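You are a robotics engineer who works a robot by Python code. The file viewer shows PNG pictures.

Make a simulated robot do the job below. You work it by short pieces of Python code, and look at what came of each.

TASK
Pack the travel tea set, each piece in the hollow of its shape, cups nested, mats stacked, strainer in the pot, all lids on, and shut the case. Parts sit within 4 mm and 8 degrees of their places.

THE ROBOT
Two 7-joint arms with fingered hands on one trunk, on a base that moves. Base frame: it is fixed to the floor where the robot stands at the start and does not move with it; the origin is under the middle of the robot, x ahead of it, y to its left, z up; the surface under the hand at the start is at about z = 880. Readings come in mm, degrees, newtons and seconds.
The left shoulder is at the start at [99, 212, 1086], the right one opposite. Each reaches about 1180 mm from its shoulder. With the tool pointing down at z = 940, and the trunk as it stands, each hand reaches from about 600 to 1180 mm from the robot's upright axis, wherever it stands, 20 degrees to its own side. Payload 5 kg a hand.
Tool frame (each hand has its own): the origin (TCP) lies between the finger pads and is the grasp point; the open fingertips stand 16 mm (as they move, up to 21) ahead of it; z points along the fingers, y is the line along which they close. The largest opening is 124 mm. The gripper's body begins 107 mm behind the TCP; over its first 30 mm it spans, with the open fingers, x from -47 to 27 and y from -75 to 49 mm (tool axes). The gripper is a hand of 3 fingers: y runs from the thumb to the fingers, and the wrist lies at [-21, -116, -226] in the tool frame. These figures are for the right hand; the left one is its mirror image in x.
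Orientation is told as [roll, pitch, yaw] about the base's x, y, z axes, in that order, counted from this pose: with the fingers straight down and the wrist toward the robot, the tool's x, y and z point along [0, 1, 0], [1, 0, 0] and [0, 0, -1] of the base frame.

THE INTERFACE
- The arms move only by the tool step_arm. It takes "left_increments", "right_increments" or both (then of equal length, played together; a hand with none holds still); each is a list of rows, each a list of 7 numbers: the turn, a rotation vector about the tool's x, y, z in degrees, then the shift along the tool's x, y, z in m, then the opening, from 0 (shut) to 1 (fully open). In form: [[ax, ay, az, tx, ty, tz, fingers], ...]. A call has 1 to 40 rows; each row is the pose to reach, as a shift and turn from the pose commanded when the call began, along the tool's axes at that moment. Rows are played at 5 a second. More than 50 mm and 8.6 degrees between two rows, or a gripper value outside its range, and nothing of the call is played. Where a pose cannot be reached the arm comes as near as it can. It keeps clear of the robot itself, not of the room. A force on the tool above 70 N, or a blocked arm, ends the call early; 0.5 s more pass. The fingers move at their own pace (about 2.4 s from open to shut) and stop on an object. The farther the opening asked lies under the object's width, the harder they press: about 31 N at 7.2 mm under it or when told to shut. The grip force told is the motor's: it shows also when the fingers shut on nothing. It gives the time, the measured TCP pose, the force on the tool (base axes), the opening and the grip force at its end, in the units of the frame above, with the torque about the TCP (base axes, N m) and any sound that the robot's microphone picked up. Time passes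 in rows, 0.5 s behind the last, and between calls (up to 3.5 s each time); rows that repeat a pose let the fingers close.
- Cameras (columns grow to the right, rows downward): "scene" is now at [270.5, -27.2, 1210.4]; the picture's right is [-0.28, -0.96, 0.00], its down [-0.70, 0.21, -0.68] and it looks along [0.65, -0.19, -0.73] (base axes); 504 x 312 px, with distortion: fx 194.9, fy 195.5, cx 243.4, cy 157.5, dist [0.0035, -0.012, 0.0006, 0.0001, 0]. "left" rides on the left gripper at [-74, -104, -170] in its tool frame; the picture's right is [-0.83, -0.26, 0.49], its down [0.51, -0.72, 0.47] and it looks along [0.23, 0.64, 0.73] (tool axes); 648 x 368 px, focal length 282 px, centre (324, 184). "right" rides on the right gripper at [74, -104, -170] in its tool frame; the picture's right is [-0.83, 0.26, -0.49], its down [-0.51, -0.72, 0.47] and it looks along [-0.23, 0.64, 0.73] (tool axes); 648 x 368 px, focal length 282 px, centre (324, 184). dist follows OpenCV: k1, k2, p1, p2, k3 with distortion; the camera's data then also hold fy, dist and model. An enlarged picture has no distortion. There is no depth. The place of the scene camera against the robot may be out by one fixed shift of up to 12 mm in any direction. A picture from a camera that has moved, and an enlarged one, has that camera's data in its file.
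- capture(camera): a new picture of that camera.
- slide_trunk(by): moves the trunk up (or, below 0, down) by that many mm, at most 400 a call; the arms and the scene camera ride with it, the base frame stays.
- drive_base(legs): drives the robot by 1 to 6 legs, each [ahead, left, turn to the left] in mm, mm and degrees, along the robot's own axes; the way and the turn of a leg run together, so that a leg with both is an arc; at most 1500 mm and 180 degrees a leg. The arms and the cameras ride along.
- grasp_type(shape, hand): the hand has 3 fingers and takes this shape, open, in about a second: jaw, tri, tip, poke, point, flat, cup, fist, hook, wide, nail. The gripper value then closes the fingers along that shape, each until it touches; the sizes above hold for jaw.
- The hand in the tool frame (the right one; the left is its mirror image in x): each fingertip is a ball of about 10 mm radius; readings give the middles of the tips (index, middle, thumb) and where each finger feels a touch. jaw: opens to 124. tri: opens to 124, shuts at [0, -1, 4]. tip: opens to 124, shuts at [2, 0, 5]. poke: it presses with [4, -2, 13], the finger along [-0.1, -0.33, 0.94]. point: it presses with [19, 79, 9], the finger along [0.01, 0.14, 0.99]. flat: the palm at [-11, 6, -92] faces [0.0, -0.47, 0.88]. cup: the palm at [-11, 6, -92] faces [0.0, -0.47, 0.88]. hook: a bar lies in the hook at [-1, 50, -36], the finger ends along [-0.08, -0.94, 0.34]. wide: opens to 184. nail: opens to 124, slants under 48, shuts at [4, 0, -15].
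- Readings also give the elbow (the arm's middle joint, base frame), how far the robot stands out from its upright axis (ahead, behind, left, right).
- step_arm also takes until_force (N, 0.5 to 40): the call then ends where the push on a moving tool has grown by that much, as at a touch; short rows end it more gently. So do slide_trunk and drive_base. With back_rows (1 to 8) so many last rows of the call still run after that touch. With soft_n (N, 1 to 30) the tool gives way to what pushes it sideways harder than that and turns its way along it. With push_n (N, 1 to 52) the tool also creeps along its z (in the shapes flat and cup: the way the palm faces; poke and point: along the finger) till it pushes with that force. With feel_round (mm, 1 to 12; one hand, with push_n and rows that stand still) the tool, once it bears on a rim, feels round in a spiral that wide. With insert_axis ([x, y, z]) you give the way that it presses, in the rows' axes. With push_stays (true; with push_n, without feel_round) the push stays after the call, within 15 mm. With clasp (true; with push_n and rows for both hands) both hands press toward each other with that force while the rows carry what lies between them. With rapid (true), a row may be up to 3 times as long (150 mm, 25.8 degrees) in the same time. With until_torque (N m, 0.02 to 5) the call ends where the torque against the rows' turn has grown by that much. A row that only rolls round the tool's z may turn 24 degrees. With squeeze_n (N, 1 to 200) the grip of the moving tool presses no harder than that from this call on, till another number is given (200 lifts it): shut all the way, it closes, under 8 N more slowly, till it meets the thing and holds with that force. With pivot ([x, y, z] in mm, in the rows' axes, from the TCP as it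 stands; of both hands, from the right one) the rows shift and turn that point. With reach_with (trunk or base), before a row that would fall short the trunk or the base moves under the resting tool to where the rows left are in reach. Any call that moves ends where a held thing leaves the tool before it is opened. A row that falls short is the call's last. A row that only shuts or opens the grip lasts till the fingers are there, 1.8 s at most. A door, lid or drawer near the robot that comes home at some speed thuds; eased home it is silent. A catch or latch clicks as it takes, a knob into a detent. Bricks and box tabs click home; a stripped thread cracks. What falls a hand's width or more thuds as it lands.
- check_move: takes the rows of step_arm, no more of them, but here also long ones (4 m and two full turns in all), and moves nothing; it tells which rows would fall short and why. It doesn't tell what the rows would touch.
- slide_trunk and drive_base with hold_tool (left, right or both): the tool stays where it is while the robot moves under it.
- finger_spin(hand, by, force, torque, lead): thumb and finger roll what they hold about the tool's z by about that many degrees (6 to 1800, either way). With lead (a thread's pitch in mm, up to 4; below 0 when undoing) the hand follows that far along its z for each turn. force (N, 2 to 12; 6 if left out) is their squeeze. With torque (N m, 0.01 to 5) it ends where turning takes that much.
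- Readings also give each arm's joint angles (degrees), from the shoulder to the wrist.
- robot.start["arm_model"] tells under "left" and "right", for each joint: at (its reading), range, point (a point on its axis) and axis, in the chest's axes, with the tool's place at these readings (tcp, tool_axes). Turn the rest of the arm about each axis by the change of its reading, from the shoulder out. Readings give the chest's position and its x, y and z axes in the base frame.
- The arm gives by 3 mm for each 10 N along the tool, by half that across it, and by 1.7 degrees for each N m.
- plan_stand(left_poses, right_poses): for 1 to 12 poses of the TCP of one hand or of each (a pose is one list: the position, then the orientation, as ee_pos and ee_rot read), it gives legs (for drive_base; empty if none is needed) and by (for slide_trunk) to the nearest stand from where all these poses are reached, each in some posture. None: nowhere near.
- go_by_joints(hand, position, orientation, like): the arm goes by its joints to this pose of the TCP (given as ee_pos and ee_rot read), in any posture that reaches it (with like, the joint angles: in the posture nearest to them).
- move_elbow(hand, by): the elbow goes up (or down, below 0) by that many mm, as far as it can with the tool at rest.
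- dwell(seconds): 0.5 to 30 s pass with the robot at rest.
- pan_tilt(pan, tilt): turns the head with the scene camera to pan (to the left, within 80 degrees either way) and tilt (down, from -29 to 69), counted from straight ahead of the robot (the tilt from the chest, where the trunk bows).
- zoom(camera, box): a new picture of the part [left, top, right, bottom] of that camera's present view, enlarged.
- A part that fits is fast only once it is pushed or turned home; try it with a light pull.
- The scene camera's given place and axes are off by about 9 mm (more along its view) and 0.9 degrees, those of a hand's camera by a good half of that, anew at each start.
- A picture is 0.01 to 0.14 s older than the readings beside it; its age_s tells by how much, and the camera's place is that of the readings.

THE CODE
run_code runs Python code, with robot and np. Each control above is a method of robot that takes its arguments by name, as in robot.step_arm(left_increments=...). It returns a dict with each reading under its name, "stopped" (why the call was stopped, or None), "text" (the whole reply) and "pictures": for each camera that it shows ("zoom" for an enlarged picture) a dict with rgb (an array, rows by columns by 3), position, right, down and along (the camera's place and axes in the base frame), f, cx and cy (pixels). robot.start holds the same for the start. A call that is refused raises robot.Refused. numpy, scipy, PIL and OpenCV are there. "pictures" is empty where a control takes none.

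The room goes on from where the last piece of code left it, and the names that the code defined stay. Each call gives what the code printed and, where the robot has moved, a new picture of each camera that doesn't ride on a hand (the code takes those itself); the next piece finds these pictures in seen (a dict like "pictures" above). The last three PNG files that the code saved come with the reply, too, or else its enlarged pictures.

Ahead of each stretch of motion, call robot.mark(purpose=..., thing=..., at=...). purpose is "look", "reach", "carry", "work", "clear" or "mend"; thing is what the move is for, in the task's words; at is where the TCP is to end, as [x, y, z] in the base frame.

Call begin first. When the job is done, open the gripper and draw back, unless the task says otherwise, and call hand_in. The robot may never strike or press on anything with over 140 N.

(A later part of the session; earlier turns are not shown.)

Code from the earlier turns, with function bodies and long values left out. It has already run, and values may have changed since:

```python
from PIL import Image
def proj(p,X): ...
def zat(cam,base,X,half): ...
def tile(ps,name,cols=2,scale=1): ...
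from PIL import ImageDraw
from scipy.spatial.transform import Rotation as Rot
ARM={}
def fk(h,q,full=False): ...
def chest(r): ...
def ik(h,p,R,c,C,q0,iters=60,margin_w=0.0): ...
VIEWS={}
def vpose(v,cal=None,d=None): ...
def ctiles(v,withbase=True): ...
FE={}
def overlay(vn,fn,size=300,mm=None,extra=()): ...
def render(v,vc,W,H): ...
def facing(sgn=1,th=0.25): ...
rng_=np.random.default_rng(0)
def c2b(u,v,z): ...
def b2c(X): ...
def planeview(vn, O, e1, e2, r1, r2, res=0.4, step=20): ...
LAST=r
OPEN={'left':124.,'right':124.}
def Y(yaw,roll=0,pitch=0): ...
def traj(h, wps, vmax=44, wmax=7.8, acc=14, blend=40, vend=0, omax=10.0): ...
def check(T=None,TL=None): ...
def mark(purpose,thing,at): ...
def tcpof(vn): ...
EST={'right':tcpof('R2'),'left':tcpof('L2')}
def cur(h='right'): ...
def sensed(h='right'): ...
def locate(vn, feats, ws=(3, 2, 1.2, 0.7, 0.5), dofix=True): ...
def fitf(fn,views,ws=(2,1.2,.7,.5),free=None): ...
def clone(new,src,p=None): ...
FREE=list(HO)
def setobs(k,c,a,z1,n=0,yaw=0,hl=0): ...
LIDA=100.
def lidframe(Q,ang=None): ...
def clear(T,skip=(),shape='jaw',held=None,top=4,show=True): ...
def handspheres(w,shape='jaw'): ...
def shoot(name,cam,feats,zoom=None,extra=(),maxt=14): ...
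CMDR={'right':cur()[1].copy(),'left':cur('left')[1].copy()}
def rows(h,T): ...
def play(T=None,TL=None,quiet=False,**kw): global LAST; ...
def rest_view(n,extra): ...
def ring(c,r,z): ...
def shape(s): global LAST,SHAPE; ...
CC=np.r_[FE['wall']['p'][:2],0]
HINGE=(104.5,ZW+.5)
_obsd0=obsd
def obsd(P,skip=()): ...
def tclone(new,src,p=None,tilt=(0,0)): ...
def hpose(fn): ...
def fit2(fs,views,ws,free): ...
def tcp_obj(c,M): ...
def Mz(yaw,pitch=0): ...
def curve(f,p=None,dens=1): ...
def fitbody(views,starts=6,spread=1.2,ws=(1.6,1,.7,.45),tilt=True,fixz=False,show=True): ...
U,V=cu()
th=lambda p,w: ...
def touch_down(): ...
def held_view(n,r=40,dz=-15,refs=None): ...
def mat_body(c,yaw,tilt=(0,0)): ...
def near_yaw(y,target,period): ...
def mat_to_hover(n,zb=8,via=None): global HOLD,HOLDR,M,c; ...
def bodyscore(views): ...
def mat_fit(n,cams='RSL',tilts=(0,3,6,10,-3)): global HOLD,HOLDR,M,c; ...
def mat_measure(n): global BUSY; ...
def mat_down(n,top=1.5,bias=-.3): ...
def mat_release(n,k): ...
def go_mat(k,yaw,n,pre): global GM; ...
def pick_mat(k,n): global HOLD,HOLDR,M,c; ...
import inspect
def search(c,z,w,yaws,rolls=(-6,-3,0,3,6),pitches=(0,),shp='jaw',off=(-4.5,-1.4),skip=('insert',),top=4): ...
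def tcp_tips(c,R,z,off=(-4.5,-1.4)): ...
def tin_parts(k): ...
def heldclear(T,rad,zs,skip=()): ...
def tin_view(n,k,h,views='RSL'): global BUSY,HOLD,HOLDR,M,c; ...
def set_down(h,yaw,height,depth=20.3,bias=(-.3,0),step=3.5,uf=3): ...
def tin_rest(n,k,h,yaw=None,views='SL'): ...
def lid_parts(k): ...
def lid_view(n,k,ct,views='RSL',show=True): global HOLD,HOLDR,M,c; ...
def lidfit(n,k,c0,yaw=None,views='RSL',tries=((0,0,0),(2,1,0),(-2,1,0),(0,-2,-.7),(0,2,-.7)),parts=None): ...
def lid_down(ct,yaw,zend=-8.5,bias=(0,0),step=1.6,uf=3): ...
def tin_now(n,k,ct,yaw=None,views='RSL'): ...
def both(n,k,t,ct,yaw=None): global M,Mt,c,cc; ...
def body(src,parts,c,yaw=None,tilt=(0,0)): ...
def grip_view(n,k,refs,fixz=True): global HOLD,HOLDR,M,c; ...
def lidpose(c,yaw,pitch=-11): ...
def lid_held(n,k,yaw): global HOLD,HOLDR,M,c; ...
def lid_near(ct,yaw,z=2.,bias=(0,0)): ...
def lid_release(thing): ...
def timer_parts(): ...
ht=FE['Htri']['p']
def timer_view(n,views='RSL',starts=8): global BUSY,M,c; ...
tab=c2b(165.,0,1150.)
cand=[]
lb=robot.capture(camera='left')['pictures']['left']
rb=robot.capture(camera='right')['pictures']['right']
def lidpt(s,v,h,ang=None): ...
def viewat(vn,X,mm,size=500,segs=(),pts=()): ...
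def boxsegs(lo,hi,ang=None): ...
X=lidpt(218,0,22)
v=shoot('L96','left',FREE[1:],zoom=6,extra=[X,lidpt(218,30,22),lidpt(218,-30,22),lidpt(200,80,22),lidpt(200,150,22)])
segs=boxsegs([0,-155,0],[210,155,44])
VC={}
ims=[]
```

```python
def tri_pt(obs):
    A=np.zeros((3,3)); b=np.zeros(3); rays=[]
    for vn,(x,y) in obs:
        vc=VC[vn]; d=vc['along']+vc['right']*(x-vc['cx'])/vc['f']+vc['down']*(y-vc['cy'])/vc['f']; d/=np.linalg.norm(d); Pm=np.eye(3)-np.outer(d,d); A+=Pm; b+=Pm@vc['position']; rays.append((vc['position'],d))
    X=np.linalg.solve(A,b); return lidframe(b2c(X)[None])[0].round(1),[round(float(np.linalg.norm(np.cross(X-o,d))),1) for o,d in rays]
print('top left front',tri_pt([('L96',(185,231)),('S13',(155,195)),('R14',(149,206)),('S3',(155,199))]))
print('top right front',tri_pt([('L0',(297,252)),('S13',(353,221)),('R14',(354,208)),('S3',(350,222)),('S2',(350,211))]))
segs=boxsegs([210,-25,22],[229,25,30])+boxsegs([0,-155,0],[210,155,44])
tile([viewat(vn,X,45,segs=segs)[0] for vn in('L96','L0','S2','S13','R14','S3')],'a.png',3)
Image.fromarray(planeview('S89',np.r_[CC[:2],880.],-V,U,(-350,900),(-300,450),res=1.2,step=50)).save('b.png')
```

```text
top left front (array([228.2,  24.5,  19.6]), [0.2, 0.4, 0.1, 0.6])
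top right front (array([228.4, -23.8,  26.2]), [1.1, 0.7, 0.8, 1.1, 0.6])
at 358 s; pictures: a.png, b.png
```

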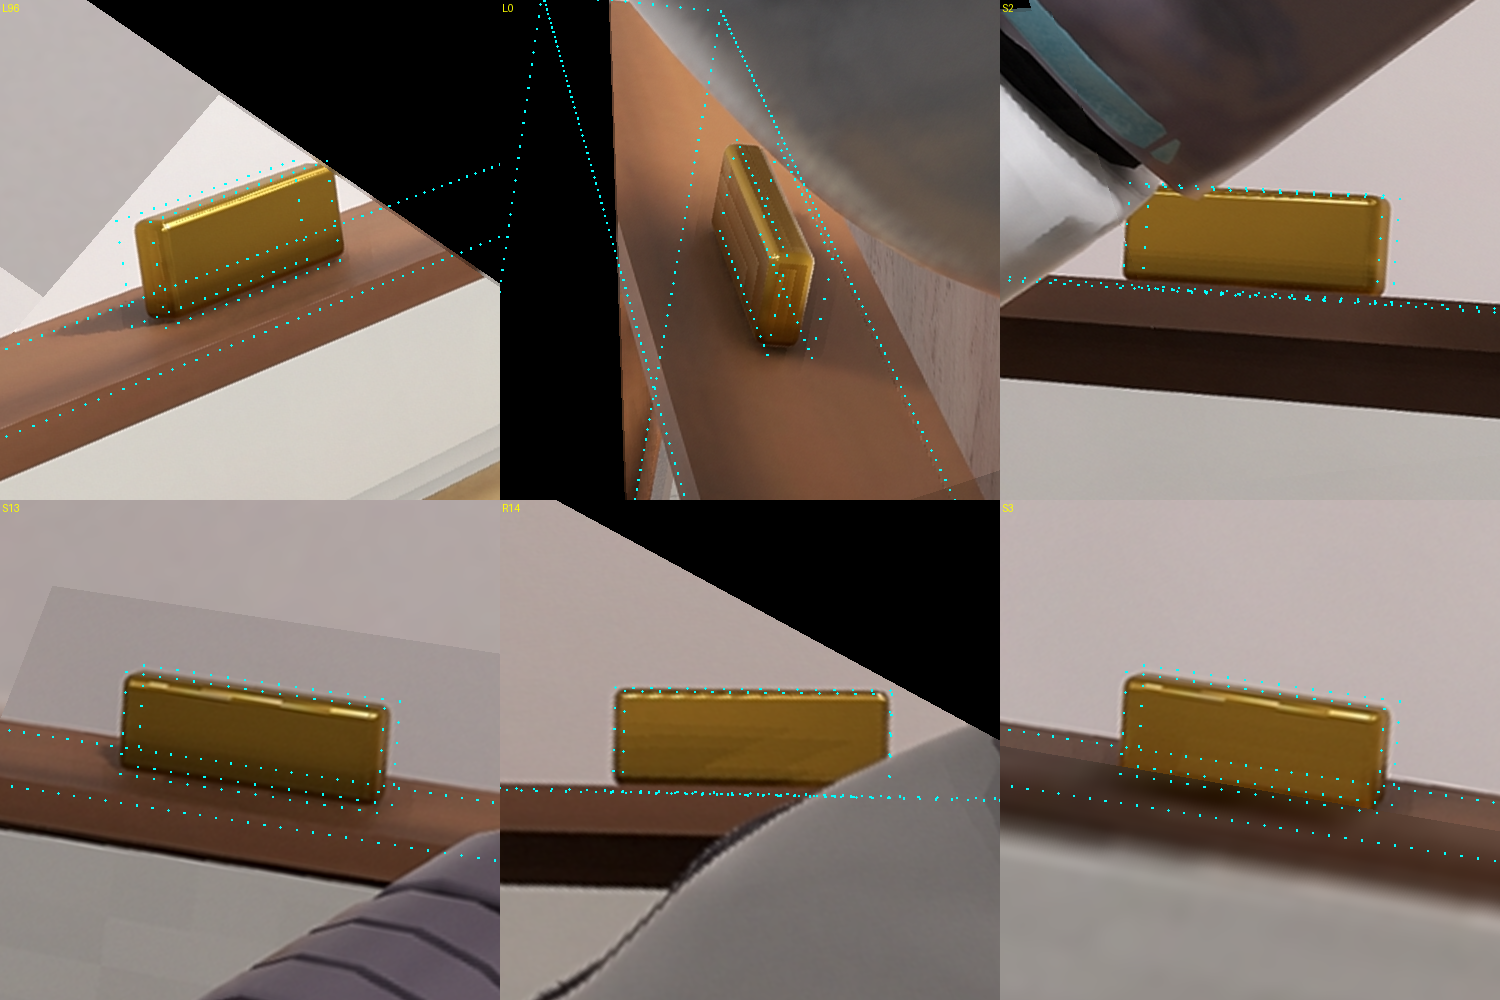

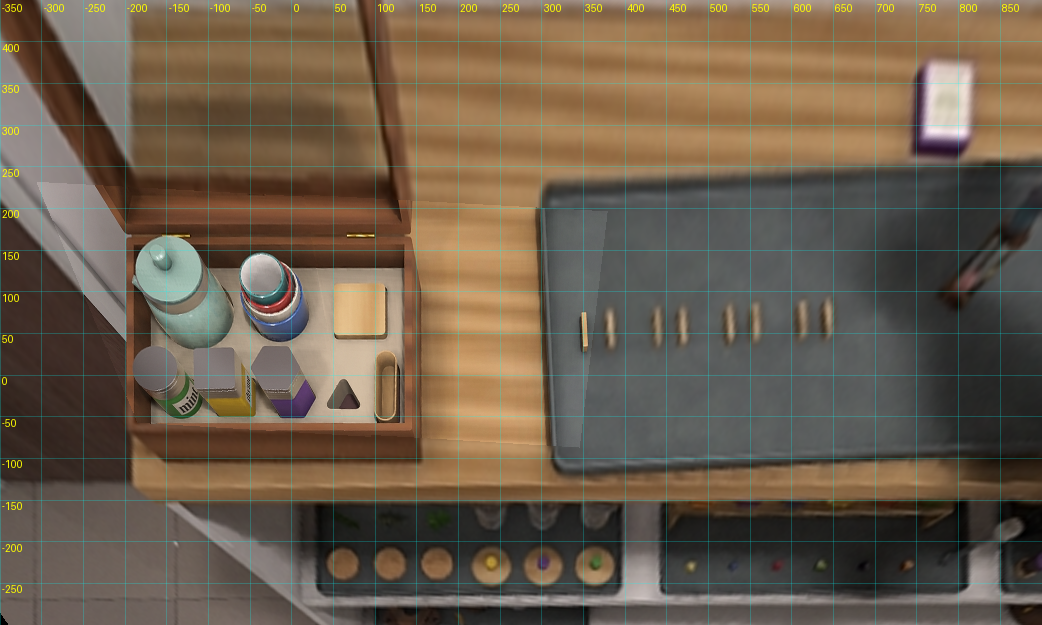

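```python
CY=np.degrees(np.arctan2(U[1],U[0])); print(CY)
def arcpose(a,s=229.3,phi=0,v=3.7,h=22.5,dy=-1.):
    R=Y(CY,0,a-90+phi); return lidpt(s,v,h,a)-R@[0,dy,0],R
p0,R0=arcpose(100); pre=p0-R0@[0,0,34]; print(p0.round(1),pre.round(1))
Tt=[(cur()[0]+[0,0,40],cur()[1],34),(c2b(60,0,1190),R0,34),(pre,R0,34),(p0,R0,34)]+[(*arcpose(a),10) for a in range(90,-1,-10)]
pe,Re=arcpose(0); Tt.append((pe-90*U,Re,40))
r=check(Tt)
cc_,C_=chest(LAST); q=np.array(LAST['right_joint angles'])
for P_,R_,_ in Tt:
    q,e,mar=ik('right',P_,R_,cc_,C_,q); pp,RR,pts,axs=fk('right',q,True); W=cc_+pts@C_.T
    print(q.round(0),round(e,1),'elbow',b2c(W[3]).round(0),'wrist',b2c(W[5]).round(0))
```

```text
-11.0
[ 768.4  196.2 1151.9] [ 774.2  195.  1185.4]
15 rows: every row is in reach
right fingertips at the last pose, as now bent (base frame): [[399.0, 278.0, 969.0], [395.0, 254.0, 969.0], [397.0, 269.0, 931.0]]
[110.  21. -93. 109.  47. -92.  98.] 0.0 elbow [-130. -533. 1246.] wrist [-169.  -92. 1217.]
[124.  10. -85.  77.  72. -92.  76.] 0.0 elbow [-136. -442. 1363.] wrist [ -15.  -21. 1432.]
[123.   3. -86.  52.  71. -86.  60.] 0.0 elbow [-145. -381. 1356.] wrist [  98.  -18. 1428.]
[121.   4. -87.  55.  70. -84.  62.] 0.0 elbow [-140. -391. 1339.] wrist [  93.  -18. 1394.]
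[122.   9. -90.  73.  62. -84.  76.] 0.0 elbow [-135. -434. 1351.] wrist [  12.  -18. 1385.]
[124.  12. -94.  86.  53. -86.  88.] 0.0 elbow [-135. -455. 1363.] wrist [ -65.  -18. 1362.]
[125.  12. -98.  97.  44. -90.  98.] 0.0 elbow [-136. -458. 1370.] wrist [-138.  -18. 1326.]
[ 131.    9. -108.  105.   39.  -94.  112.] 0.0 elbow [-147. -437. 1408.] wrist [-203.  -18. 1278.]
[ 141.   -1. -123.  110.   40.  -95.  131.] 0.0 elbow [-189. -367. 1483.] wrist [-259.  -18. 1219.]
[ 142.   -9. -130.  113.   38. -104.  142.] 0.0 elbow [-210. -303. 1478.] wrist [-303.  -18. 1152.]
[ 138.  -17. -136.  112.   35. -114.  150.] 0.0 elbow [-225. -245. 1441.] wrist [-336.  -18. 1078.]
[ 131.  -22. -142.  108.   31. -125.  153.] 0.0 elbow [-229. -207. 1380.] wrist [-354.  -18.  999.]
[ 64.   8. -88. 101. -77. -98.  81.] 0.0 elbow [-295. -456.  915.] wrist [-359.  -18.  918.]
[ 55.   7. -83.  92. -95. -92.  89.] 0.0 elbow [-350. -459.  873.] wrist [-350.  -18.  838.]
[  47.    6.  -83.   97. -103.  -92.   83.] 0.0 elbow [-412. -460.  840.] wrist [-440.  -18.  838.]
at 358 s; pictures: scene
```

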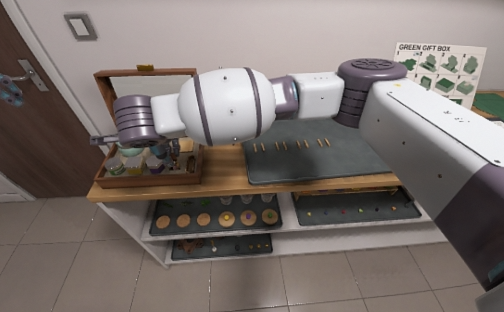

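```python
def family(h,P_,R_,n=60):
    out=[]; m=ARM[h]
    for k in range(n):
        q0=m['rng'].mean(1)+rng_.uniform(-.5,.5,7)*np.ptp(m['rng'],axis=1)
        q=q0.copy(); pt=C_.T@(P_-cc_); Rt=C_.T@R_
        for it in range(40):
            pp,RR,pts,axs=fk(h,q,True); e=np.r_[(pt-pp)/300,Rot.from_matrix(Rt@RR.T).as_rotvec()]
            if np.linalg.norm(e)<1e-3: break
            J=np.vstack([np.cross(axs,pp-pts).T/300,axs.T]); dq=J.T@np.linalg.solve(J@J.T+1e-3*np.eye(6),e); s=np.abs(dq).max()
            q=np.clip(q+np.degrees(dq*min(1,.5/s)),m['rng'][:,0],m['rng'][:,1])
        else: continue
        W=cc_+pts@C_.T; out.append((np.minimum(q-m['rng'][:,0],m['rng'][:,1]-q).min(),q,b2c(W[3])))
    return out
for h in('right','left'):
    print(h)
    for a in(100,75,50,35,20,0):
        P_,R_=arcpose(a,v=3.7 if h=='right' else -3.7); F=[f for f in family(h,P_,R_,90) if (f[1][5]<0)]
        F.sort(key=lambda f:f[2][2]); s=''
        last=-1e9
        for mar,q,el in F:
            if el[2]-last>60: s+=' | z%d m%d q%s'%(el[2],mar,q[[1,2,4,5,6]].round().astype(int).tolist()); last=el[2]
        print(' ',a,s)
```

```text
right
  100  | z1159 m0 q[-23, -5, -18, -103, 26] | z1271 m21 q[2, -67, 51, -93, 57] | z1350 m27 q[4, -91, 73, -83, 63] | z1433 m24 q[1, -116, 98, -69, 64]
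  75  | z1010 m0 q[-23, -22, -31, -100, 25] | z1097 m7 q[1, -50, 5, -107, 57] | z1165 m10 q[7, -62, 19, -104, 69]
  50  | z892 m0 q[-23, -36, -54, -77, 28] | z953 m15 q[-2, -55, -34, -100, 51] | z1041 m7 q[6, -68, -19, -108, 67] | z1125 m4 q[9, -79, -7, -111, 80] | z1307 m6 q[9, -101, 18, -108, 107] | z1408 m13 q[5, -114, 31, -102, 121]
  35  | z841 m9 q[-13, -47, -68, -68, 44] | z917 m20 q[3, -67, -51, -95, 60] | z984 m10 q[7, -77, -42, -105, 69] | z1075 m1 q[8, -89, -29, -113, 81] | z1434 m2 q[-9, -130, 31, -112, 141]
  20  | z829 m4 q[-18, -41, -103, -43, 68] | z922 m17 q[7, -82, -66, -97, 73] | z1039 m0 q[7, -100, -49, -115, 85]
  0  | z807 m16 q[-7, -47, -131, -60, 103] | z949 m5 q[7, -101, -79, -109, 90]
left
  100  | z1109 m6 q[-9, 5, -5, -108, -10] | z1177 m18 q[19, -42, 46, -97, 20] | z1336 m41 q[29, -89, 81, -74, 32] | z1410 m37 q[27, -109, 95, -63, 32] | z1509 m7 q[18, -139, 123, -47, 25]
  75  | z967 m12 q[-6, 2, 3, -102, -9] | z1032 m22 q[25, -26, 30, -92, 25] | z1095 m30 q[35, -39, 38, -85, 35] | z1169 m35 q[43, -55, 45, -77, 44] | z1252 m35 q[48, -74, 50, -68, 53] | z1328 m35 q[49, -93, 54, -60, 60] | z1454 m24 q[44, -123, 57, -45, 73] | z1515 m4 q[142, 44, 58, -37, 81]
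  50  | z844 m12 q[4, -2, 12, -75, -1] | z947 m12 q[36, -23, 13, -67, 35] | z1021 m12 q[47, -35, 12, -65, 50] | z1217 m12 q[62, -82, 7, -60, 81] | z1328 m12 q[121, 65, 4, -58, 99] | z1438 m7 q[50, -140, -1, -58, 117]
  35  | z809 m7 q[-10, 7, 23, -53, -24] | z929 m7 q[42, -24, -13, -47, 52] | z1138 m7 q[64, -73, -27, -59, 92] | z1202 m7 q[65, -96, -29, -63, 102] | z1329 m7 q[123, 45, -30, -72, 120] | z1422 m7 q[135, 27, -28, -80, 134] | z1487 m0 q[147, 16, -26, -86, 146]
  20  | z800 m12 q[0, 3, 46, -19, -40] | z878 m12 q[35, -18, -55, -25, 80] | z941 m12 q[47, -31, -62, -38, 94] | z1029 m12 q[59, -53, -64, -53, 105] | z1149 m12 q[64, -100, -61, -71, 115] | z1253 m0 q[125, 44, -56, -87, 125] | z1373 m0 q[147, 17, -44, -109, 143]
  0  | z807 m0 q[2, 1, 164, -30, -157] | z887 m29 q[38, -31, -122, -47, 141] | z956 m29 q[50, -53, -107, -63, 133] | z1065 m28 q[56, -99, -91, -87, 129]
at 358 s; pictures: none, as the robot has not moved
```

```python
setobs('timerC',ht,12.1,955.6,3,169); FREE.remove('Htri'); BUSY=[]
p,R=cur(); end=np.array([505.,-170,1045]); mark('clear','sand timer',end)
play([(p,R,28),(p+[0,0,.5],R,35),(p+[0,0,5],R,38),(p+[0,0,15],R,40),(p+[0,0,30],R,43)],quiet=True)
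p,R=cur(); T=traj('right',[(p+[-3,-12,34],None,50),(end,Y(8),100)],blend=25); o=clear(T); check(T); assert o[0][1][0]>8; play(T)
pts=[c2b(u,v,930) for u in(-50,46) for v in(-120,-70,-14,50,110)]+[c2b(46,94,960),c2b(-50,-72,955)]
for x,cam in(('S','scene'),('L','left')):
    v=shoot(x+'97',cam,FREE,zoom=5 if x=='S' else 4,extra=pts,maxt=20); locate(x+'97',v['feats'],dofix=False)
body('timer',[(12.1,0,None),(12.1,-8,facing(1,.25))],[ht[0],ht[1],955.6],49); c,M=fitbody(['S97','L97'],starts=6,spread=.6,ws=(1.2,.8,.5)); print('timer top',(b2c(c)-b2c(ht[:3])).round(2))
Image.fromarray(viewat('S97',c2b(0,0,925),175,size=1000)[0]).save('a.png'); Image.fromarray(viewat('L97',c2b(0,15,925),165,size=1000)[0]).save('b.png')
```

```text
clear: [('timerC', (23.6, 0, [4, 31, 15])), ('ptinC', (45.6, 0, [12, 31, 15])), ('wallF', (47.7, 0, [5, -32, 17])), ('scoopC', (63.6, 0, [-20, 28, 14]))]
12 rows: every row is in reach
right fingertips at the last pose, as now bent (base frame): [[534.0, -157.0, 1040.0], [537.0, -181.0, 1041.0], [473.0, -175.0, 1041.0]]
t 363.4 stopped: None | pos [502.8, -169.8, 1044.4] rot [-0.2, 0.2, 7.9] F [0.5, -0.4, 0.1] T [-0.01, 0.0, 0.0] w 97.3 g 0.0
   tips [[9.7, 57.3, 5.2], [-16.1, 57.9, 4.9], [0.4, -59.5, 3.7]] q [108.6, 67.6, -86.0, 125.8, 58.5, -68.4, 56.1]
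   rows 12 sensed [ 504.  -170.5 1044.9] off target [-1.  -0.5 -0.1] [-0.21  0.15 -0.15]
S97 [-0.02 -0.01 -0.01  0.16 -0.25 -0.14] matT:72/0.06 rlidC:71/0.15 sqlidC:70/0.08 hexlidC:76/0.07
L97 [-0.02 -0.08 -0.11 -0.84 -0.82  0.45] matT:72/0.05 rlidC:72/0.08 sqlidC:71/0.04 hexlidC:78/0.11
  score 138 [541.29 163.12 955.65  12.1   50.88   5.4   -0.17   0.12]
  score 138 [541.29 163.12 955.65  12.1   50.88   5.4   -0.17   0.12]
  score 137 [541.27 163.13 955.65  12.1   50.89   5.4   -0.19   0.13]
    {'S97#0': (69, 0.09), 'S97#1': (23, 0.33), 'L97#0': (69, 0.05), 'L97#1': (22, 0.18)}
timer top [ 0.7   0.05 48.33]
at 363 s; pictures: scene, a.png, b.png
```

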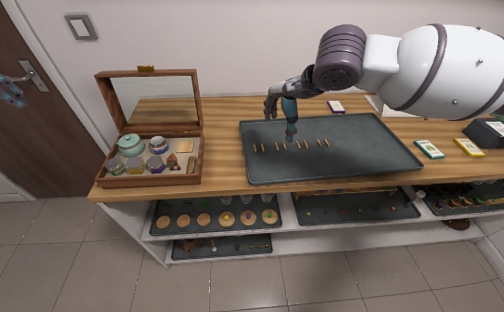

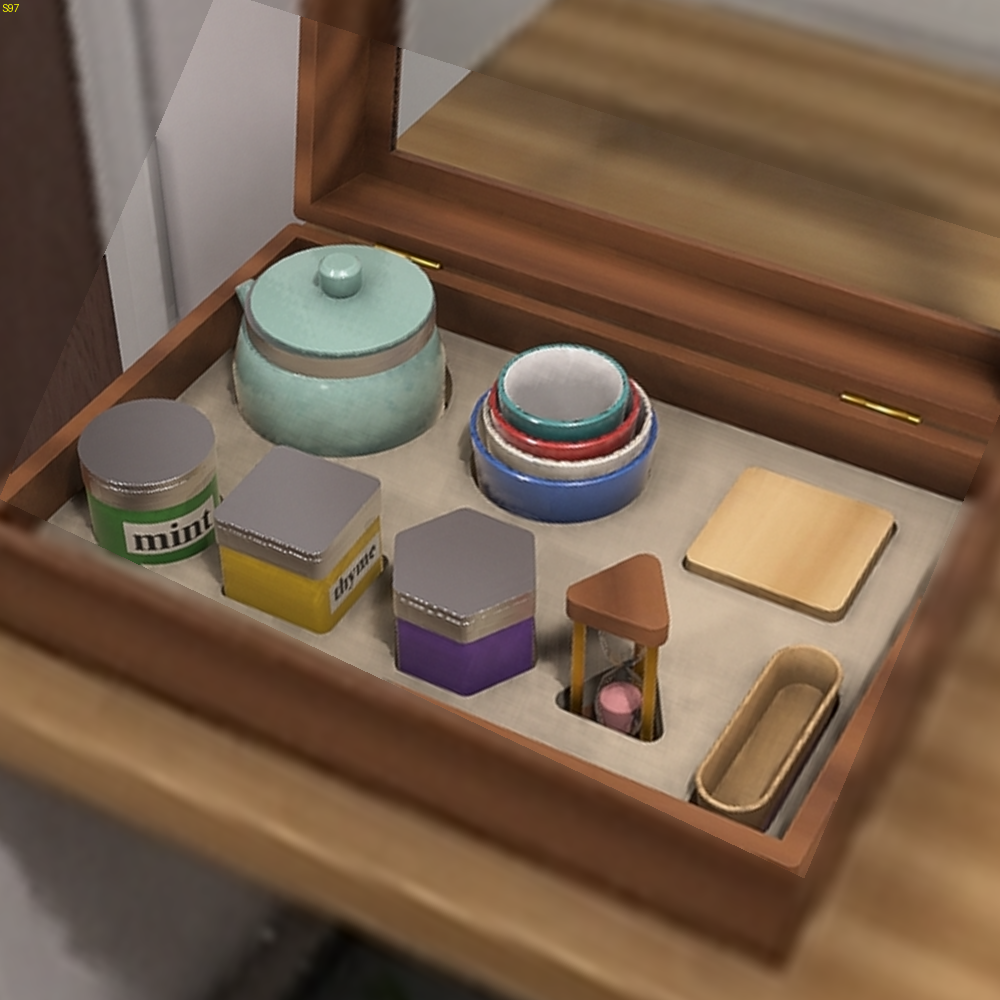

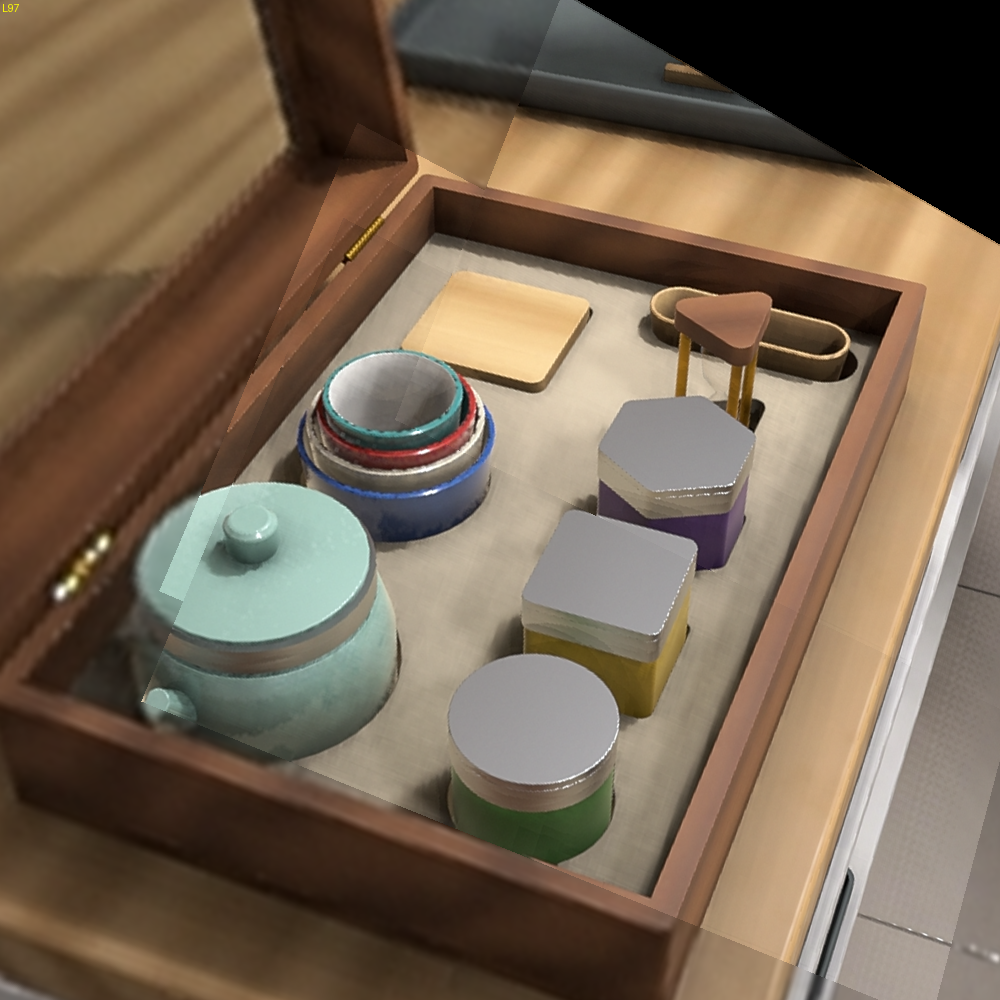

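```python
hc=FE['Hcup']['p']; hp=FE['Hpot']['p']; hsc=FE['Hscoop']['p']; ims=[]
for nm,rr,z,mk in(('blue',32.1,927.7,facing(1,.1)),('beige',29,933.7,facing(1,.1)),('red',25.5,939.7,facing(1,.1)),('teal',22,945.7,None)):
    clone('t_'+nm,'teal',[hc[0],hc[1],z,rr])
    if mk is not None: FE['t_'+nm]['mask']={'*':mk}
body('teal',[(19.3,0,None)],[hc[0],hc[1],945.7]); FE['b#0']['fix']=[]
clone('tin_','teal',[hc[0],hc[1],945.7,19.3]); fitf('tin_',['S97','L97'],ws=(2,1.3,.8,.5),free=[0,1,2,3]); print('teal inner rim',(b2c(FE['tin_']['p'][:3])-b2c(hc[:3])).round(1))
ims+=[overlay(x,'tin_',400,mm=45) for x in('S97','L97')]
body('potlid',[(33.9,0,None)],[666.8,306.7,950.6]); c,M=fitbody(['S97','L97'],starts=4,spread=.6,ws=(1.2,.8,.5)); print('pot lid',(b2c(c)-b2c(hp[:3])).round(1)); ims+=[overlay(x,'b#0',400,mm=55) for x in('S97','L97')]
body('scoop',[(12.2,0,None)],[535.6,112.6,917.7],-11); c,M=fitbody(['S97','L97'],starts=6,spread=.6,ws=(1.2,.8,.5)); print('scoop',(b2c(c)-b2c(hsc[:3])).round(1)); ims+=[overlay(x,'b#0',400,mm=55,extra=['Hscoop']) for x in('S97','L97')]
tile(ims,'a.png',3)
print(cur('left')[0],sensed('left')[0],OPEN)
```

```text
tin_      [648.2 215.2 945.7  21.4] [0.1 0.1 0.1 0.1]
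     {'S97': (61, 0.3), 'L97': (70, 0.08)}
teal inner rim [-0.2 -0.6 38.4]
  score 96 [666.56 306.71 950.69  33.9    0.16  -0.68]
  score 96 [666.56 306.71 950.7   33.9    0.19  -0.71]
  score 96 [666.56 306.71 950.68  33.9    0.14  -0.67]
    {'S97#0': (72, 0.1), 'L97#0': (49, 0.09)}
pot lid [ 0.5 -1.3 43.4]
  score 68 [535.72 112.46 917.34  12.2  -12.04  27.03  -0.65   0.05]
  score 68 [535.7  112.45 917.34  12.2  -12.07  27.03  -0.65   0.08]
  score 68 [535.69 112.46 917.34  12.2  -12.06  27.03  -0.63   0.06]
    {'S97#0': (63, 0.24), 'L97#0': (56, 0.08)}
scoop [ 2.9  0.2 10. ]
[ 641.66731288  580.56566965 1131.91618157] [ 640.04470938  580.88087336 1131.0714454 ] {'left': np.float64(124.0), 'right': np.float64(100.0)}
at 363 s; pictures: a.png
```

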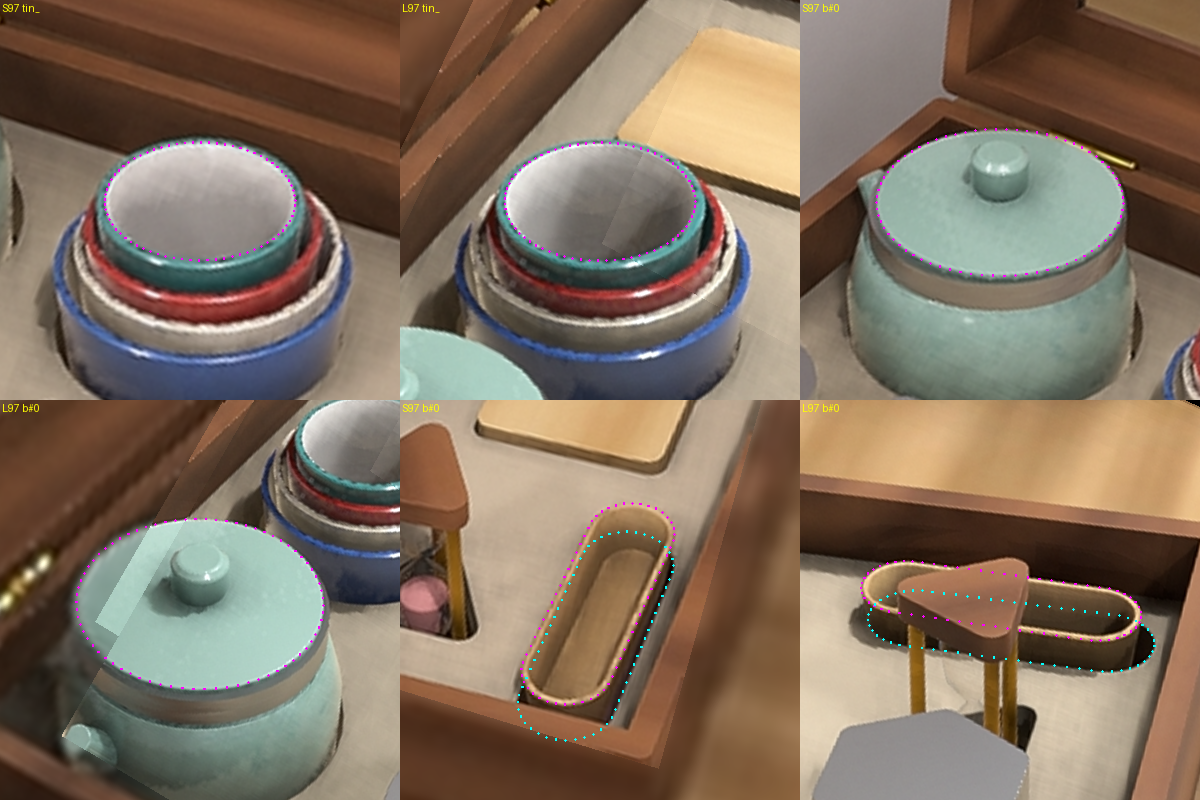

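```python
EST['left']=sensed('left'); print(Rot.from_matrix(CMDR['left'].T@EST['left'][1]).as_rotvec(degrees=True).round(2))
def clearL(T,skip=(),top=3):
    out={}
    for i,(p,R,w) in enumerate(T):
        S=handspheres(max(w,0),'jaw').copy(); S[:,0]*=-1; P=p+S[:,:3]@R.T
        for k,d in obsd(P,skip).items():
            d=d-S[:,3]; j=d.argmin()
            if k not in out or d[j]<out[k][0]: out[k]=(round(float(d[j]),1),i,S[j,:3].round().astype(int).tolist())
    o=sorted(out.items(),key=lambda a:a[1][0])[:top]; print('clear:',o); return o
def arcL(a,**k): return arcpose(a,v=-3.7,**k)
p0,R0=arcL(100); pre=p0-R0@[0,0,30]
T=traj('left',[(c2b(105,270,1208),Y(-44,0,4),85),(pre-R0@[0,0,28]+[0,12,0],R0,36),(pre,R0,36)],blend=[55,24],acc=12)
o=clearL(T); check(TL=T+[(p0,R0,36)]+[(*arcL(a),10) for a in range(95,-1,-5)]); assert o[0][1][0]>0
mark('reach','case lid',p0); r=play(TL=T)
X=lidpt(222,0,22.5)
def lid_shots(n,X):
    s=shoot('S%d'%n,'scene',['matT','rlidC','sqlidC','hexlidC'],zoom=6,extra=[X,X+[0,0,30]]); locate('S%d'%n,s['feats'],dofix=False)
    l=shoot('L%d'%n,'left',['matT','rlidC','sqlidC','hexlidC'],zoom=3,extra=[X,X+25*V,X-25*V]); print(l['feats'])
    if l['feats']: locate('L%d'%n,l['feats'],dofix=False)
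    print('left TCP by its camera',tcpof('L%d'%n)[0].round(1))
lid_shots(98,X)
segs=boxsegs([210.5,-25,18.5],[228.5,25,26.5]); p,R=sensed('left')
def tipsegs(p,R,r=9.5):
    S=[]
    for t in LAST['left_fingertips']:
        q=p+R@np.array(t)
        for e in np.eye(3): S.append((q-R@e*r,q+R@e*r))
    return S
tile([viewat(vn,X+[0,0,12],65,size=700,segs=segs+tipsegs(p,R))[0] for vn in('S98','L98')],'a.png',2)
```

```text
[ 0.07 -0.    0.08]
clear: [('lid', (6.5, 14, [5, -27, 17])), ('potC', (228.4, 0, [-12, 78, 13])), ('spout', (228.6, 0, [-12, 78, 13]))]
36 rows: every row is in reach
left fingertips at the last pose, as now bent (base frame): [[483.0, 235.0, 1025.0], [488.0, 259.0, 1026.0], [482.0, 244.0, 882.0]]
t 366.9 stopped: None | pos [772.7, 185.6, 1182.1] rot [0.2, 9.7, -11.2] F [0.3, 0.0, 0.2] T [0.01, 0.01, -0.01] w 35.4 g 0.1
   tips [[-8.5, 26.6, 5.0], [15.3, 27.0, 4.5], [0.2, -28.1, 4.4]] q [108.8, 24.1, -61.3, 67.8, 62.3, -88.5, 25.9]
   rows 15 sensed [ 773.   185.9 1181.8] off target [ 0.8 -2.   0.4] [ 0.1  -0.35 -0.11]
S98 [ 0.02  0.01 -0.06  0.    0.02 -0.53] matT:72/0.10 rlidC:72/0.13 sqlidC:71/0.07 hexlidC:76/0.08
['matT']
L98 [-0.   -0.   -0.   -0.02  0.    0.01] matT:64/0.01
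left TCP by its camera [ 773.1  186.  1181.6]
at 367 s; pictures: scene, a.png
```

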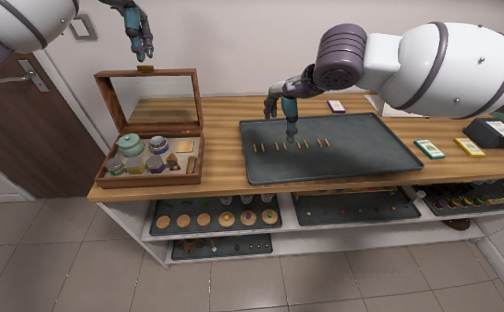

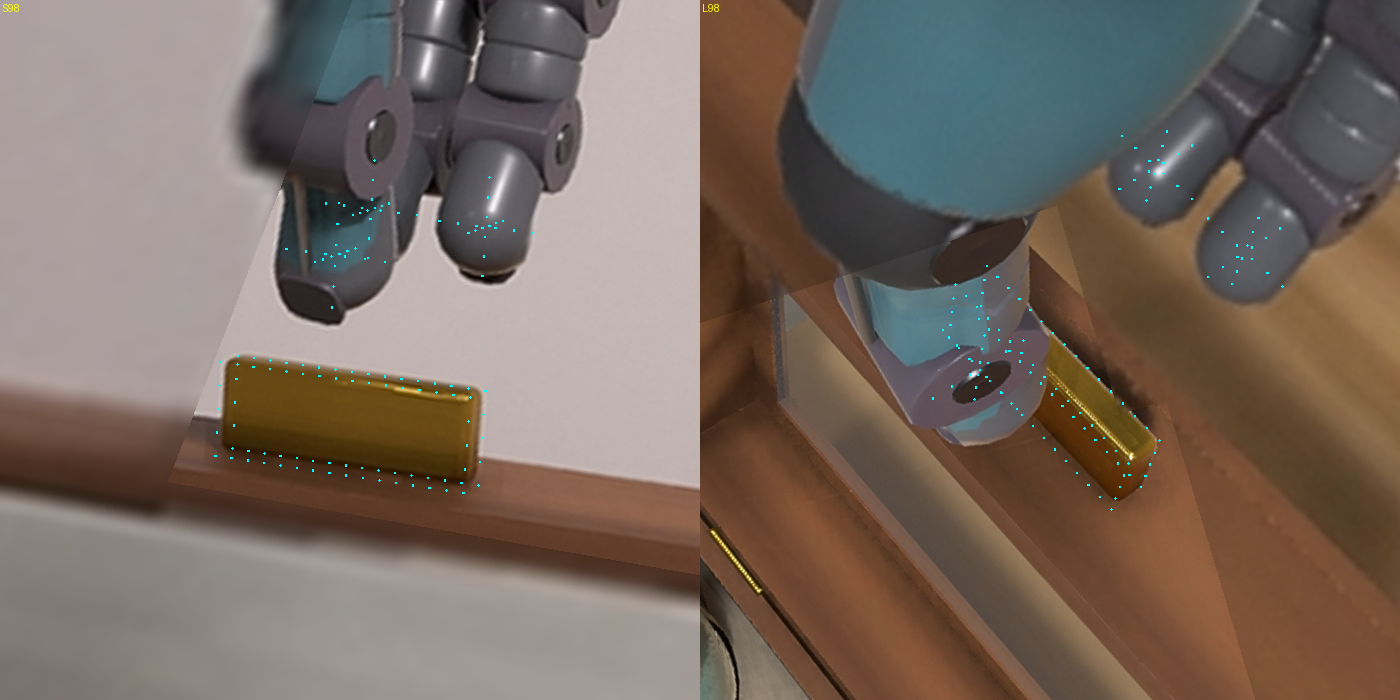

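```python
EST['left']=sensed('left'); p,R=cur('left'); p0,R0=arcL(100,s=226.5); z=R0[:,2]
T=[(p0-z*d,R0,o) for d,o in((28,26),(23,18),(17,18),(12,18),(8,18),(5,18),(2.5,18),(0,18))]
r=play(TL=T,until_force=2); p,R=cur('left'); print('TCP in lid frame',lidframe(b2c(p)[None])[0].round(1),r.get('left_touch'))
q=p-z*.8; r=play(TL=[(q,R0,0)]*2,squeeze_n=6); p,R=sensed('left'); print(r.get('left_touch'),lidframe(b2c(p)[None])[0].round(1))
lid_shots(99,X); tile([viewat(vn,X,55,size=700,segs=segs)[0] for vn in('S99','L99')],'a.png',2)
```

```text
t 369.3 stopped: stopped in row 8 (left hand): the force on the tool changed by as much as was asked; the commanded pose now lies on the row's line, as far along as the tool got | pos [766.1, 190.4, 1149.4] rot [-0.4, 10.2, -11.2] F [0.5, 0.0, 1.7] T [-0.01, -0.01, 0.02] w 16.3 g 0.0
   tips [[-8.5, 19.0, 4.7], [16.6, 18.7, 4.7], [0.1, -20.2, 3.9]] q [106.1, 25.4, -61.1, 70.1, 61.8, -87.5, 26.8]
    {'left_touch': [[-14.1, 20.8, 16.6], None, None], 'stopped in row 8 (left hand)': "the force on the tool changed by as much as was asked; the commanded pose now lies on the row's line, as far along as the tool got"}
   rows 8 sensed [ 766.6  190.1 1150.7] off target [0.  1.1 1.6] [-0.34  0.32 -0.08]
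TCP in lid frame [228.1  -2.6  23. ] [[-14.1, 20.8, 16.6], None, None]
t 370.1 stopped: None | pos [766.3, 190.3, 1152.7] rot [0.1, 10.1, -10.6] F [1.4, 0.3, 1.0] T [-0.02, -0.01, -0.07] w 3.3 g 5.1
   tips [[-8.6, 17.4, 4.5], [16.2, 11.9, 6.0], [0.4, -13.0, 4.6]] q [106.3, 25.3, -61.3, 70.2, 61.4, -87.8, 27.2]
    {'left_touch': [None, [15.7, 4.3, 6.3], [0.1, -3.9, 3.7]]}
   rows 2 sensed [ 767.5  190.1 1152.8] off target [ 0.8 -0.   1.2] [0.14 0.1  0.36]
[None, [15.7, 4.3, 6.3], [0.1, -3.9, 3.7]] [230.2  -2.5  23.5]
S99 [ 0.02  0.01 -0.06  0.08 -0.08 -0.46] matT:72/0.07 rlidC:72/0.12 sqlidC:70/0.07 hexlidC:77/0.09
['matT']
L99 [-0.03  0.04 -0.01  0.68  0.42 -0.  ] matT:69/0.04
left TCP by its camera [ 767.3  189.7 1152.3]
at 370 s; pictures: scene, a.png
```

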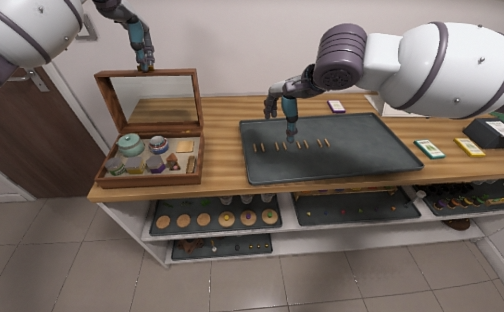

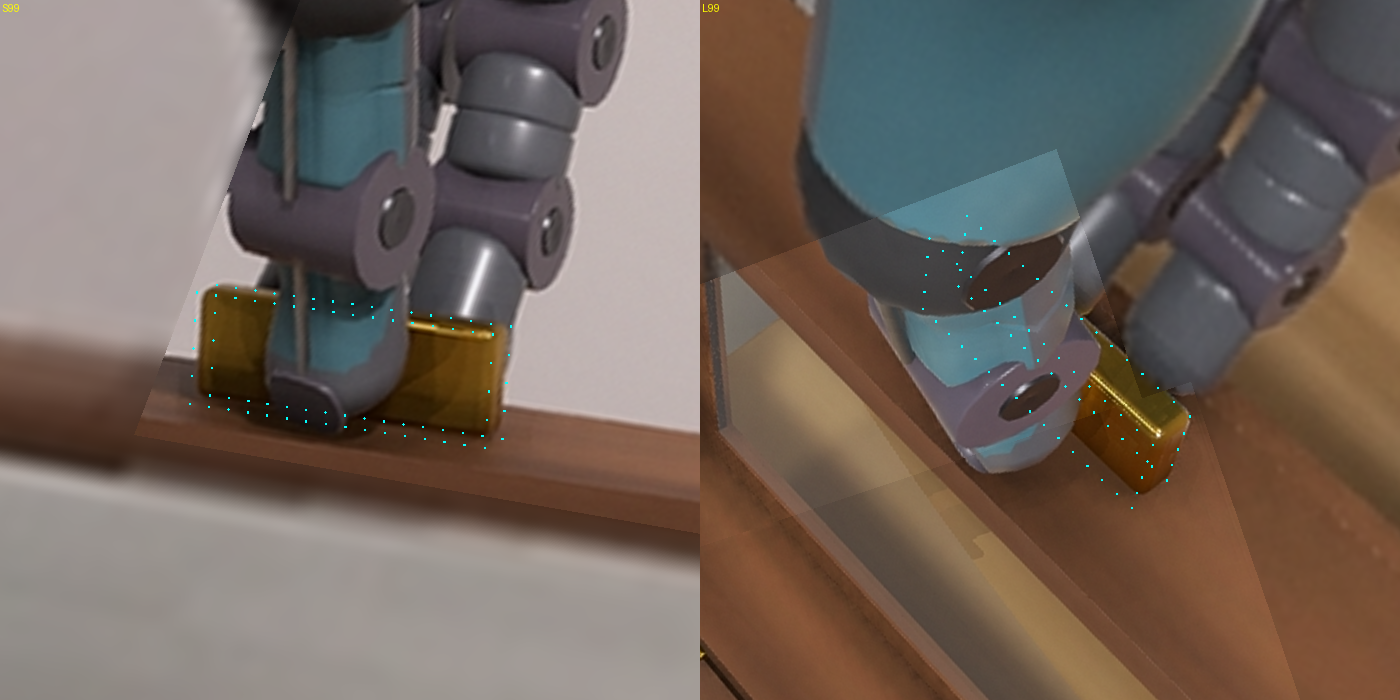

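```python
EST['left']=sensed('left'); AK=dict(s=229.6,h=23.,dy=0.)
def arcLL(a,**k): return arcpose(a,v=-2.8,**{**AK,**k})
mark('work','case lid',arcLL(0)[0])
T=[(*arcLL(a),0) for a in(99.4,98.2,97,95.7,94.4,93.1,92)]
r=play(TL=T,until_force=7); p,R=sensed('left'); print(r.get('left_touch'),lidframe(b2c(p)[None],92)[0].round(1))
check(TL=[(*arcLL(a),0) for a in range(89,-1,-3)])
```

```text
t 371.9 stopped: None | pos [734.0, 196.4, 1158.0] rot [0.1, 1.8, -11.2] F [0.4, -0.3, -2.7] T [0.01, -0.05, -0.06] w 7.5 g 6.1
   tips [[-9.3, 12.6, 4.3], [16.0, 13.5, 4.9], [0.3, -12.5, 3.0]] q [102.7, 32.0, -59.6, 84.8, 57.5, -84.1, 33.1]
    {'left_touch': [[-9.0, 5.1, 4.1], [16.2, 5.5, 5.4], [-0.5, -3.2, 3.0]]}
   rows 7 sensed [ 736.   195.9 1157.5] off target [ 0.1  0.  -1.3] [ 0.09 -0.28 -0.17]
[[-9.0, 5.1, 4.1], [16.2, 5.5, 5.4], [-0.5, -3.2, 3.0]] [228.3  -2.7  23.2]
30 rows: every row is in reach
left fingertips at the last pose, as now bent (base frame): [[482.0, 236.0, 973.0], [488.0, 260.0, 973.0], [482.0, 245.0, 948.0]]
at 372 s; pictures: scene
```

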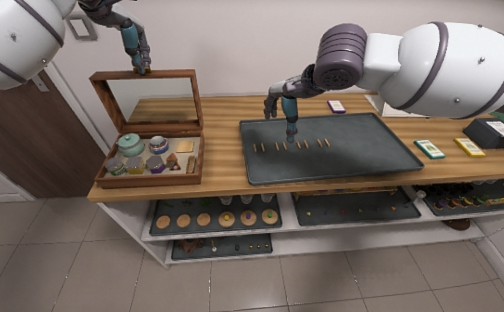

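```python
AK['s']=228.7
def sweep(a0,a1,vmax=4.5,acc=1.1):
    n=1
    while True:
        k=np.arange(n); vv=np.minimum(vmax,np.minimum(acc*(k+.7),acc*(n-k-.4)))
        if vv.sum()>=a0-a1: break
        n+=1
    return a0-np.cumsum(vv)/vv.sum()*(a0-a1)
def report(r,a):
    p,R=sensed('left'); F=np.array(r['left_ft_force']); print('touch',r.get('left_touch'),'TCP in lid frame',lidframe(b2c(p)[None],a)[0].round(1),'force in tool',(R.T@F).round(1),'heard',r.get('heard'))
r=play(TL=[(*arcLL(a),0) for a in sweep(92,48)]); report(r,48)
```

```text
t 375.2 stopped: None | pos [570.8, 227.4, 1113.3] rot [-0.1, -41.9, -11.2] F [0.2, -1.3, -2.0] T [-0.02, -0.04, -0.02] w 6.6 g 5.6
   tips [[-9.3, 12.6, 4.3], [14.6, 11.6, 4.8], [0.9, -12.8, 3.8]] q [72.9, 57.9, -54.9, 132.9, 5.8, -59.9, 67.8]
    {'left_touch': [[-9.3, 4.0, 4.4], [14.3, 4.2, 4.6], [-0.4, -4.6, 2.8]]}
   rows 14 sensed [ 570.6  227.4 1113.8] off target [-1.4 -0.4 -1.7] [-0.04  0.09 -0.26]
touch [[-9.3, 4.0, 4.4], [14.3, 4.2, 4.6], [-0.4, -4.6, 2.8]] TCP in lid frame [228.3  -3.4  20.9] force in tool [-1.2 -1.   1.8] heard None
at 375 s; pictures: scene
```

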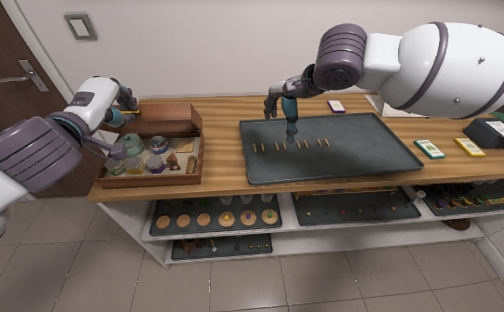

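```python
p,R=cur('left'); ps,Rs=sensed('left'); EST['left']=(.5*p+.5*ps,R)
T=[(*arcLL(a),0) for a in sweep(48,8,vmax=4.2)]; check(TL=T); r=play(TL=T); report(r,8)
look_=robot.zoom(camera='scene',box=[80,105,215,195])['pictures']['zoom']; lb=robot.capture(camera='left')['pictures']['left']; tile([look_['rgb'],lb['rgb']],'a.png',2)
```

```text
14 rows: every row is in reach
left fingertips at the last pose, as now bent (base frame): [[490.0, 235.0, 997.0], [495.0, 258.0, 996.0], [488.0, 244.0, 972.0]]
t 378.2 stopped: None | pos [485.8, 243.7, 985.7] rot [1.1, -82.3, -12.4] F [-0.5, -0.9, -1.9] T [0.05, -0.02, 0.01] w 6.6 g 5.9
   tips [[-9.3, 12.6, 4.3], [16.3, 11.9, 4.4], [0.9, -12.8, 3.8]] q [35.2, 54.4, -53.3, 121.8, -92.5, -57.1, 123.4]
    {'left_touch': [[-9.3, 4.4, 4.3], [14.7, 4.6, 4.5], [0.6, -3.9, 3.7]]}
   rows 14 sensed [485.8 244.7 984.8] off target [-0.4  0.2  0.1] [ 0.13 -0.29 -0.2 ]
touch [[-9.3, 4.4, 4.3], [14.7, 4.6, 4.5], [0.6, -3.9, 3.7]] TCP in lid frame [229.1  -2.6  23. ] force in tool [-1.  -1.9 -0.1] heard None
at 378 s; pictures: scene, a.png
```

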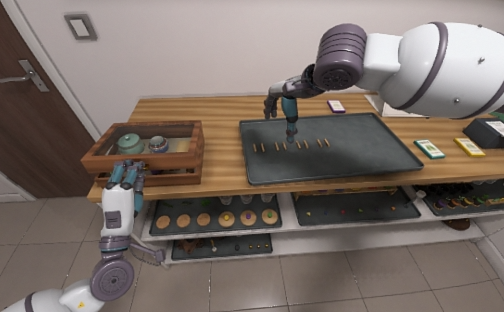

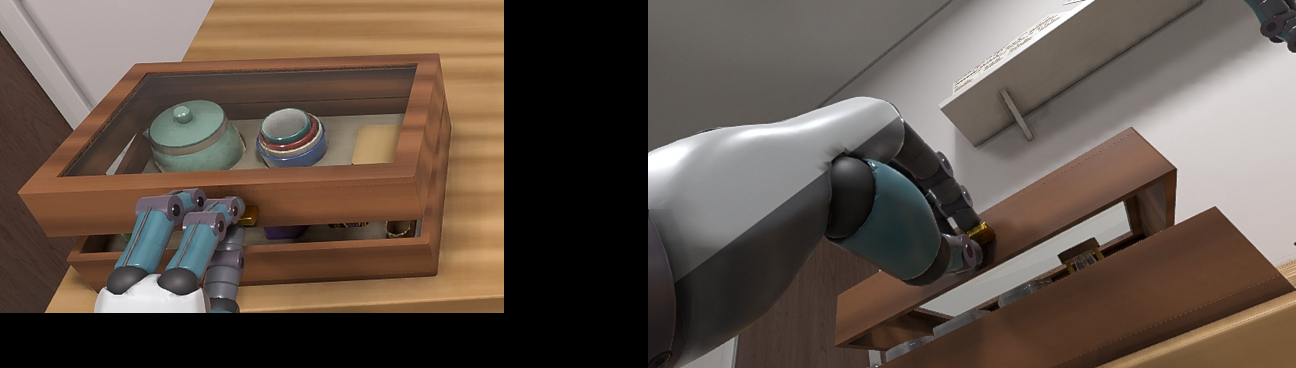

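```python
T=[(*arcLL(a),0) for a in(7.2,6.1,5,3.9,2.9,2,1.3,.7,.2,-.3,-.8,-1.3,-1.8)]
r=play(TL=T,until_force=6); report(r,0)
sb=robot.capture(camera='scene')['pictures']['scene']; lb=robot.capture(camera='left')['pictures']['left']
tile([zat('scene',sb,c2b(-105,-110,930),35),zat('left',lb,c2b(-105,-100,930),80)],'a.png',2)
```

```text
t 381.6 stopped: stopped in row 13 (left hand): the force on the tool changed by as much as was asked; the commanded pose now lies on the row's line, as far along as the tool got | pos [480.4, 245.6, 948.6] rot [175.0, -88.2, 173.9] F [-0.2, 1.1, 3.6] T [0.0, -0.03, 0.09] w 6.8 g 6.5
   tips [[-9.5, 13.9, 4.1], [15.0, 14.8, 4.6], [-0.1, -10.5, 3.7]] q [34.8, 50.0, -56.1, 111.9, -108.1, -65.8, 134.2]
    {'left_touch': [[-9.5, 7.2, 3.4], [14.6, 7.2, 4.9], [-0.5, -1.0, 2.4]], 'stopped in row 13 (left hand)': "the force on the tool changed by as much as was asked; the commanded pose now lies on the row's line, as far along as the tool got"}
   rows 13 sensed [480.9 246.3 949.3] off target [0.6 0.8 3.4] [ 0.1   0.01 -0.07]
touch [[-9.5, 7.2, 3.4], [14.6, 7.2, 4.9], [-0.5, -1.0, 2.4]] TCP in lid frame [228.9  -1.9  19.2] force in tool [ 1.   3.6 -0.3] heard None
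at 382 s; pictures: scene, a.png
```

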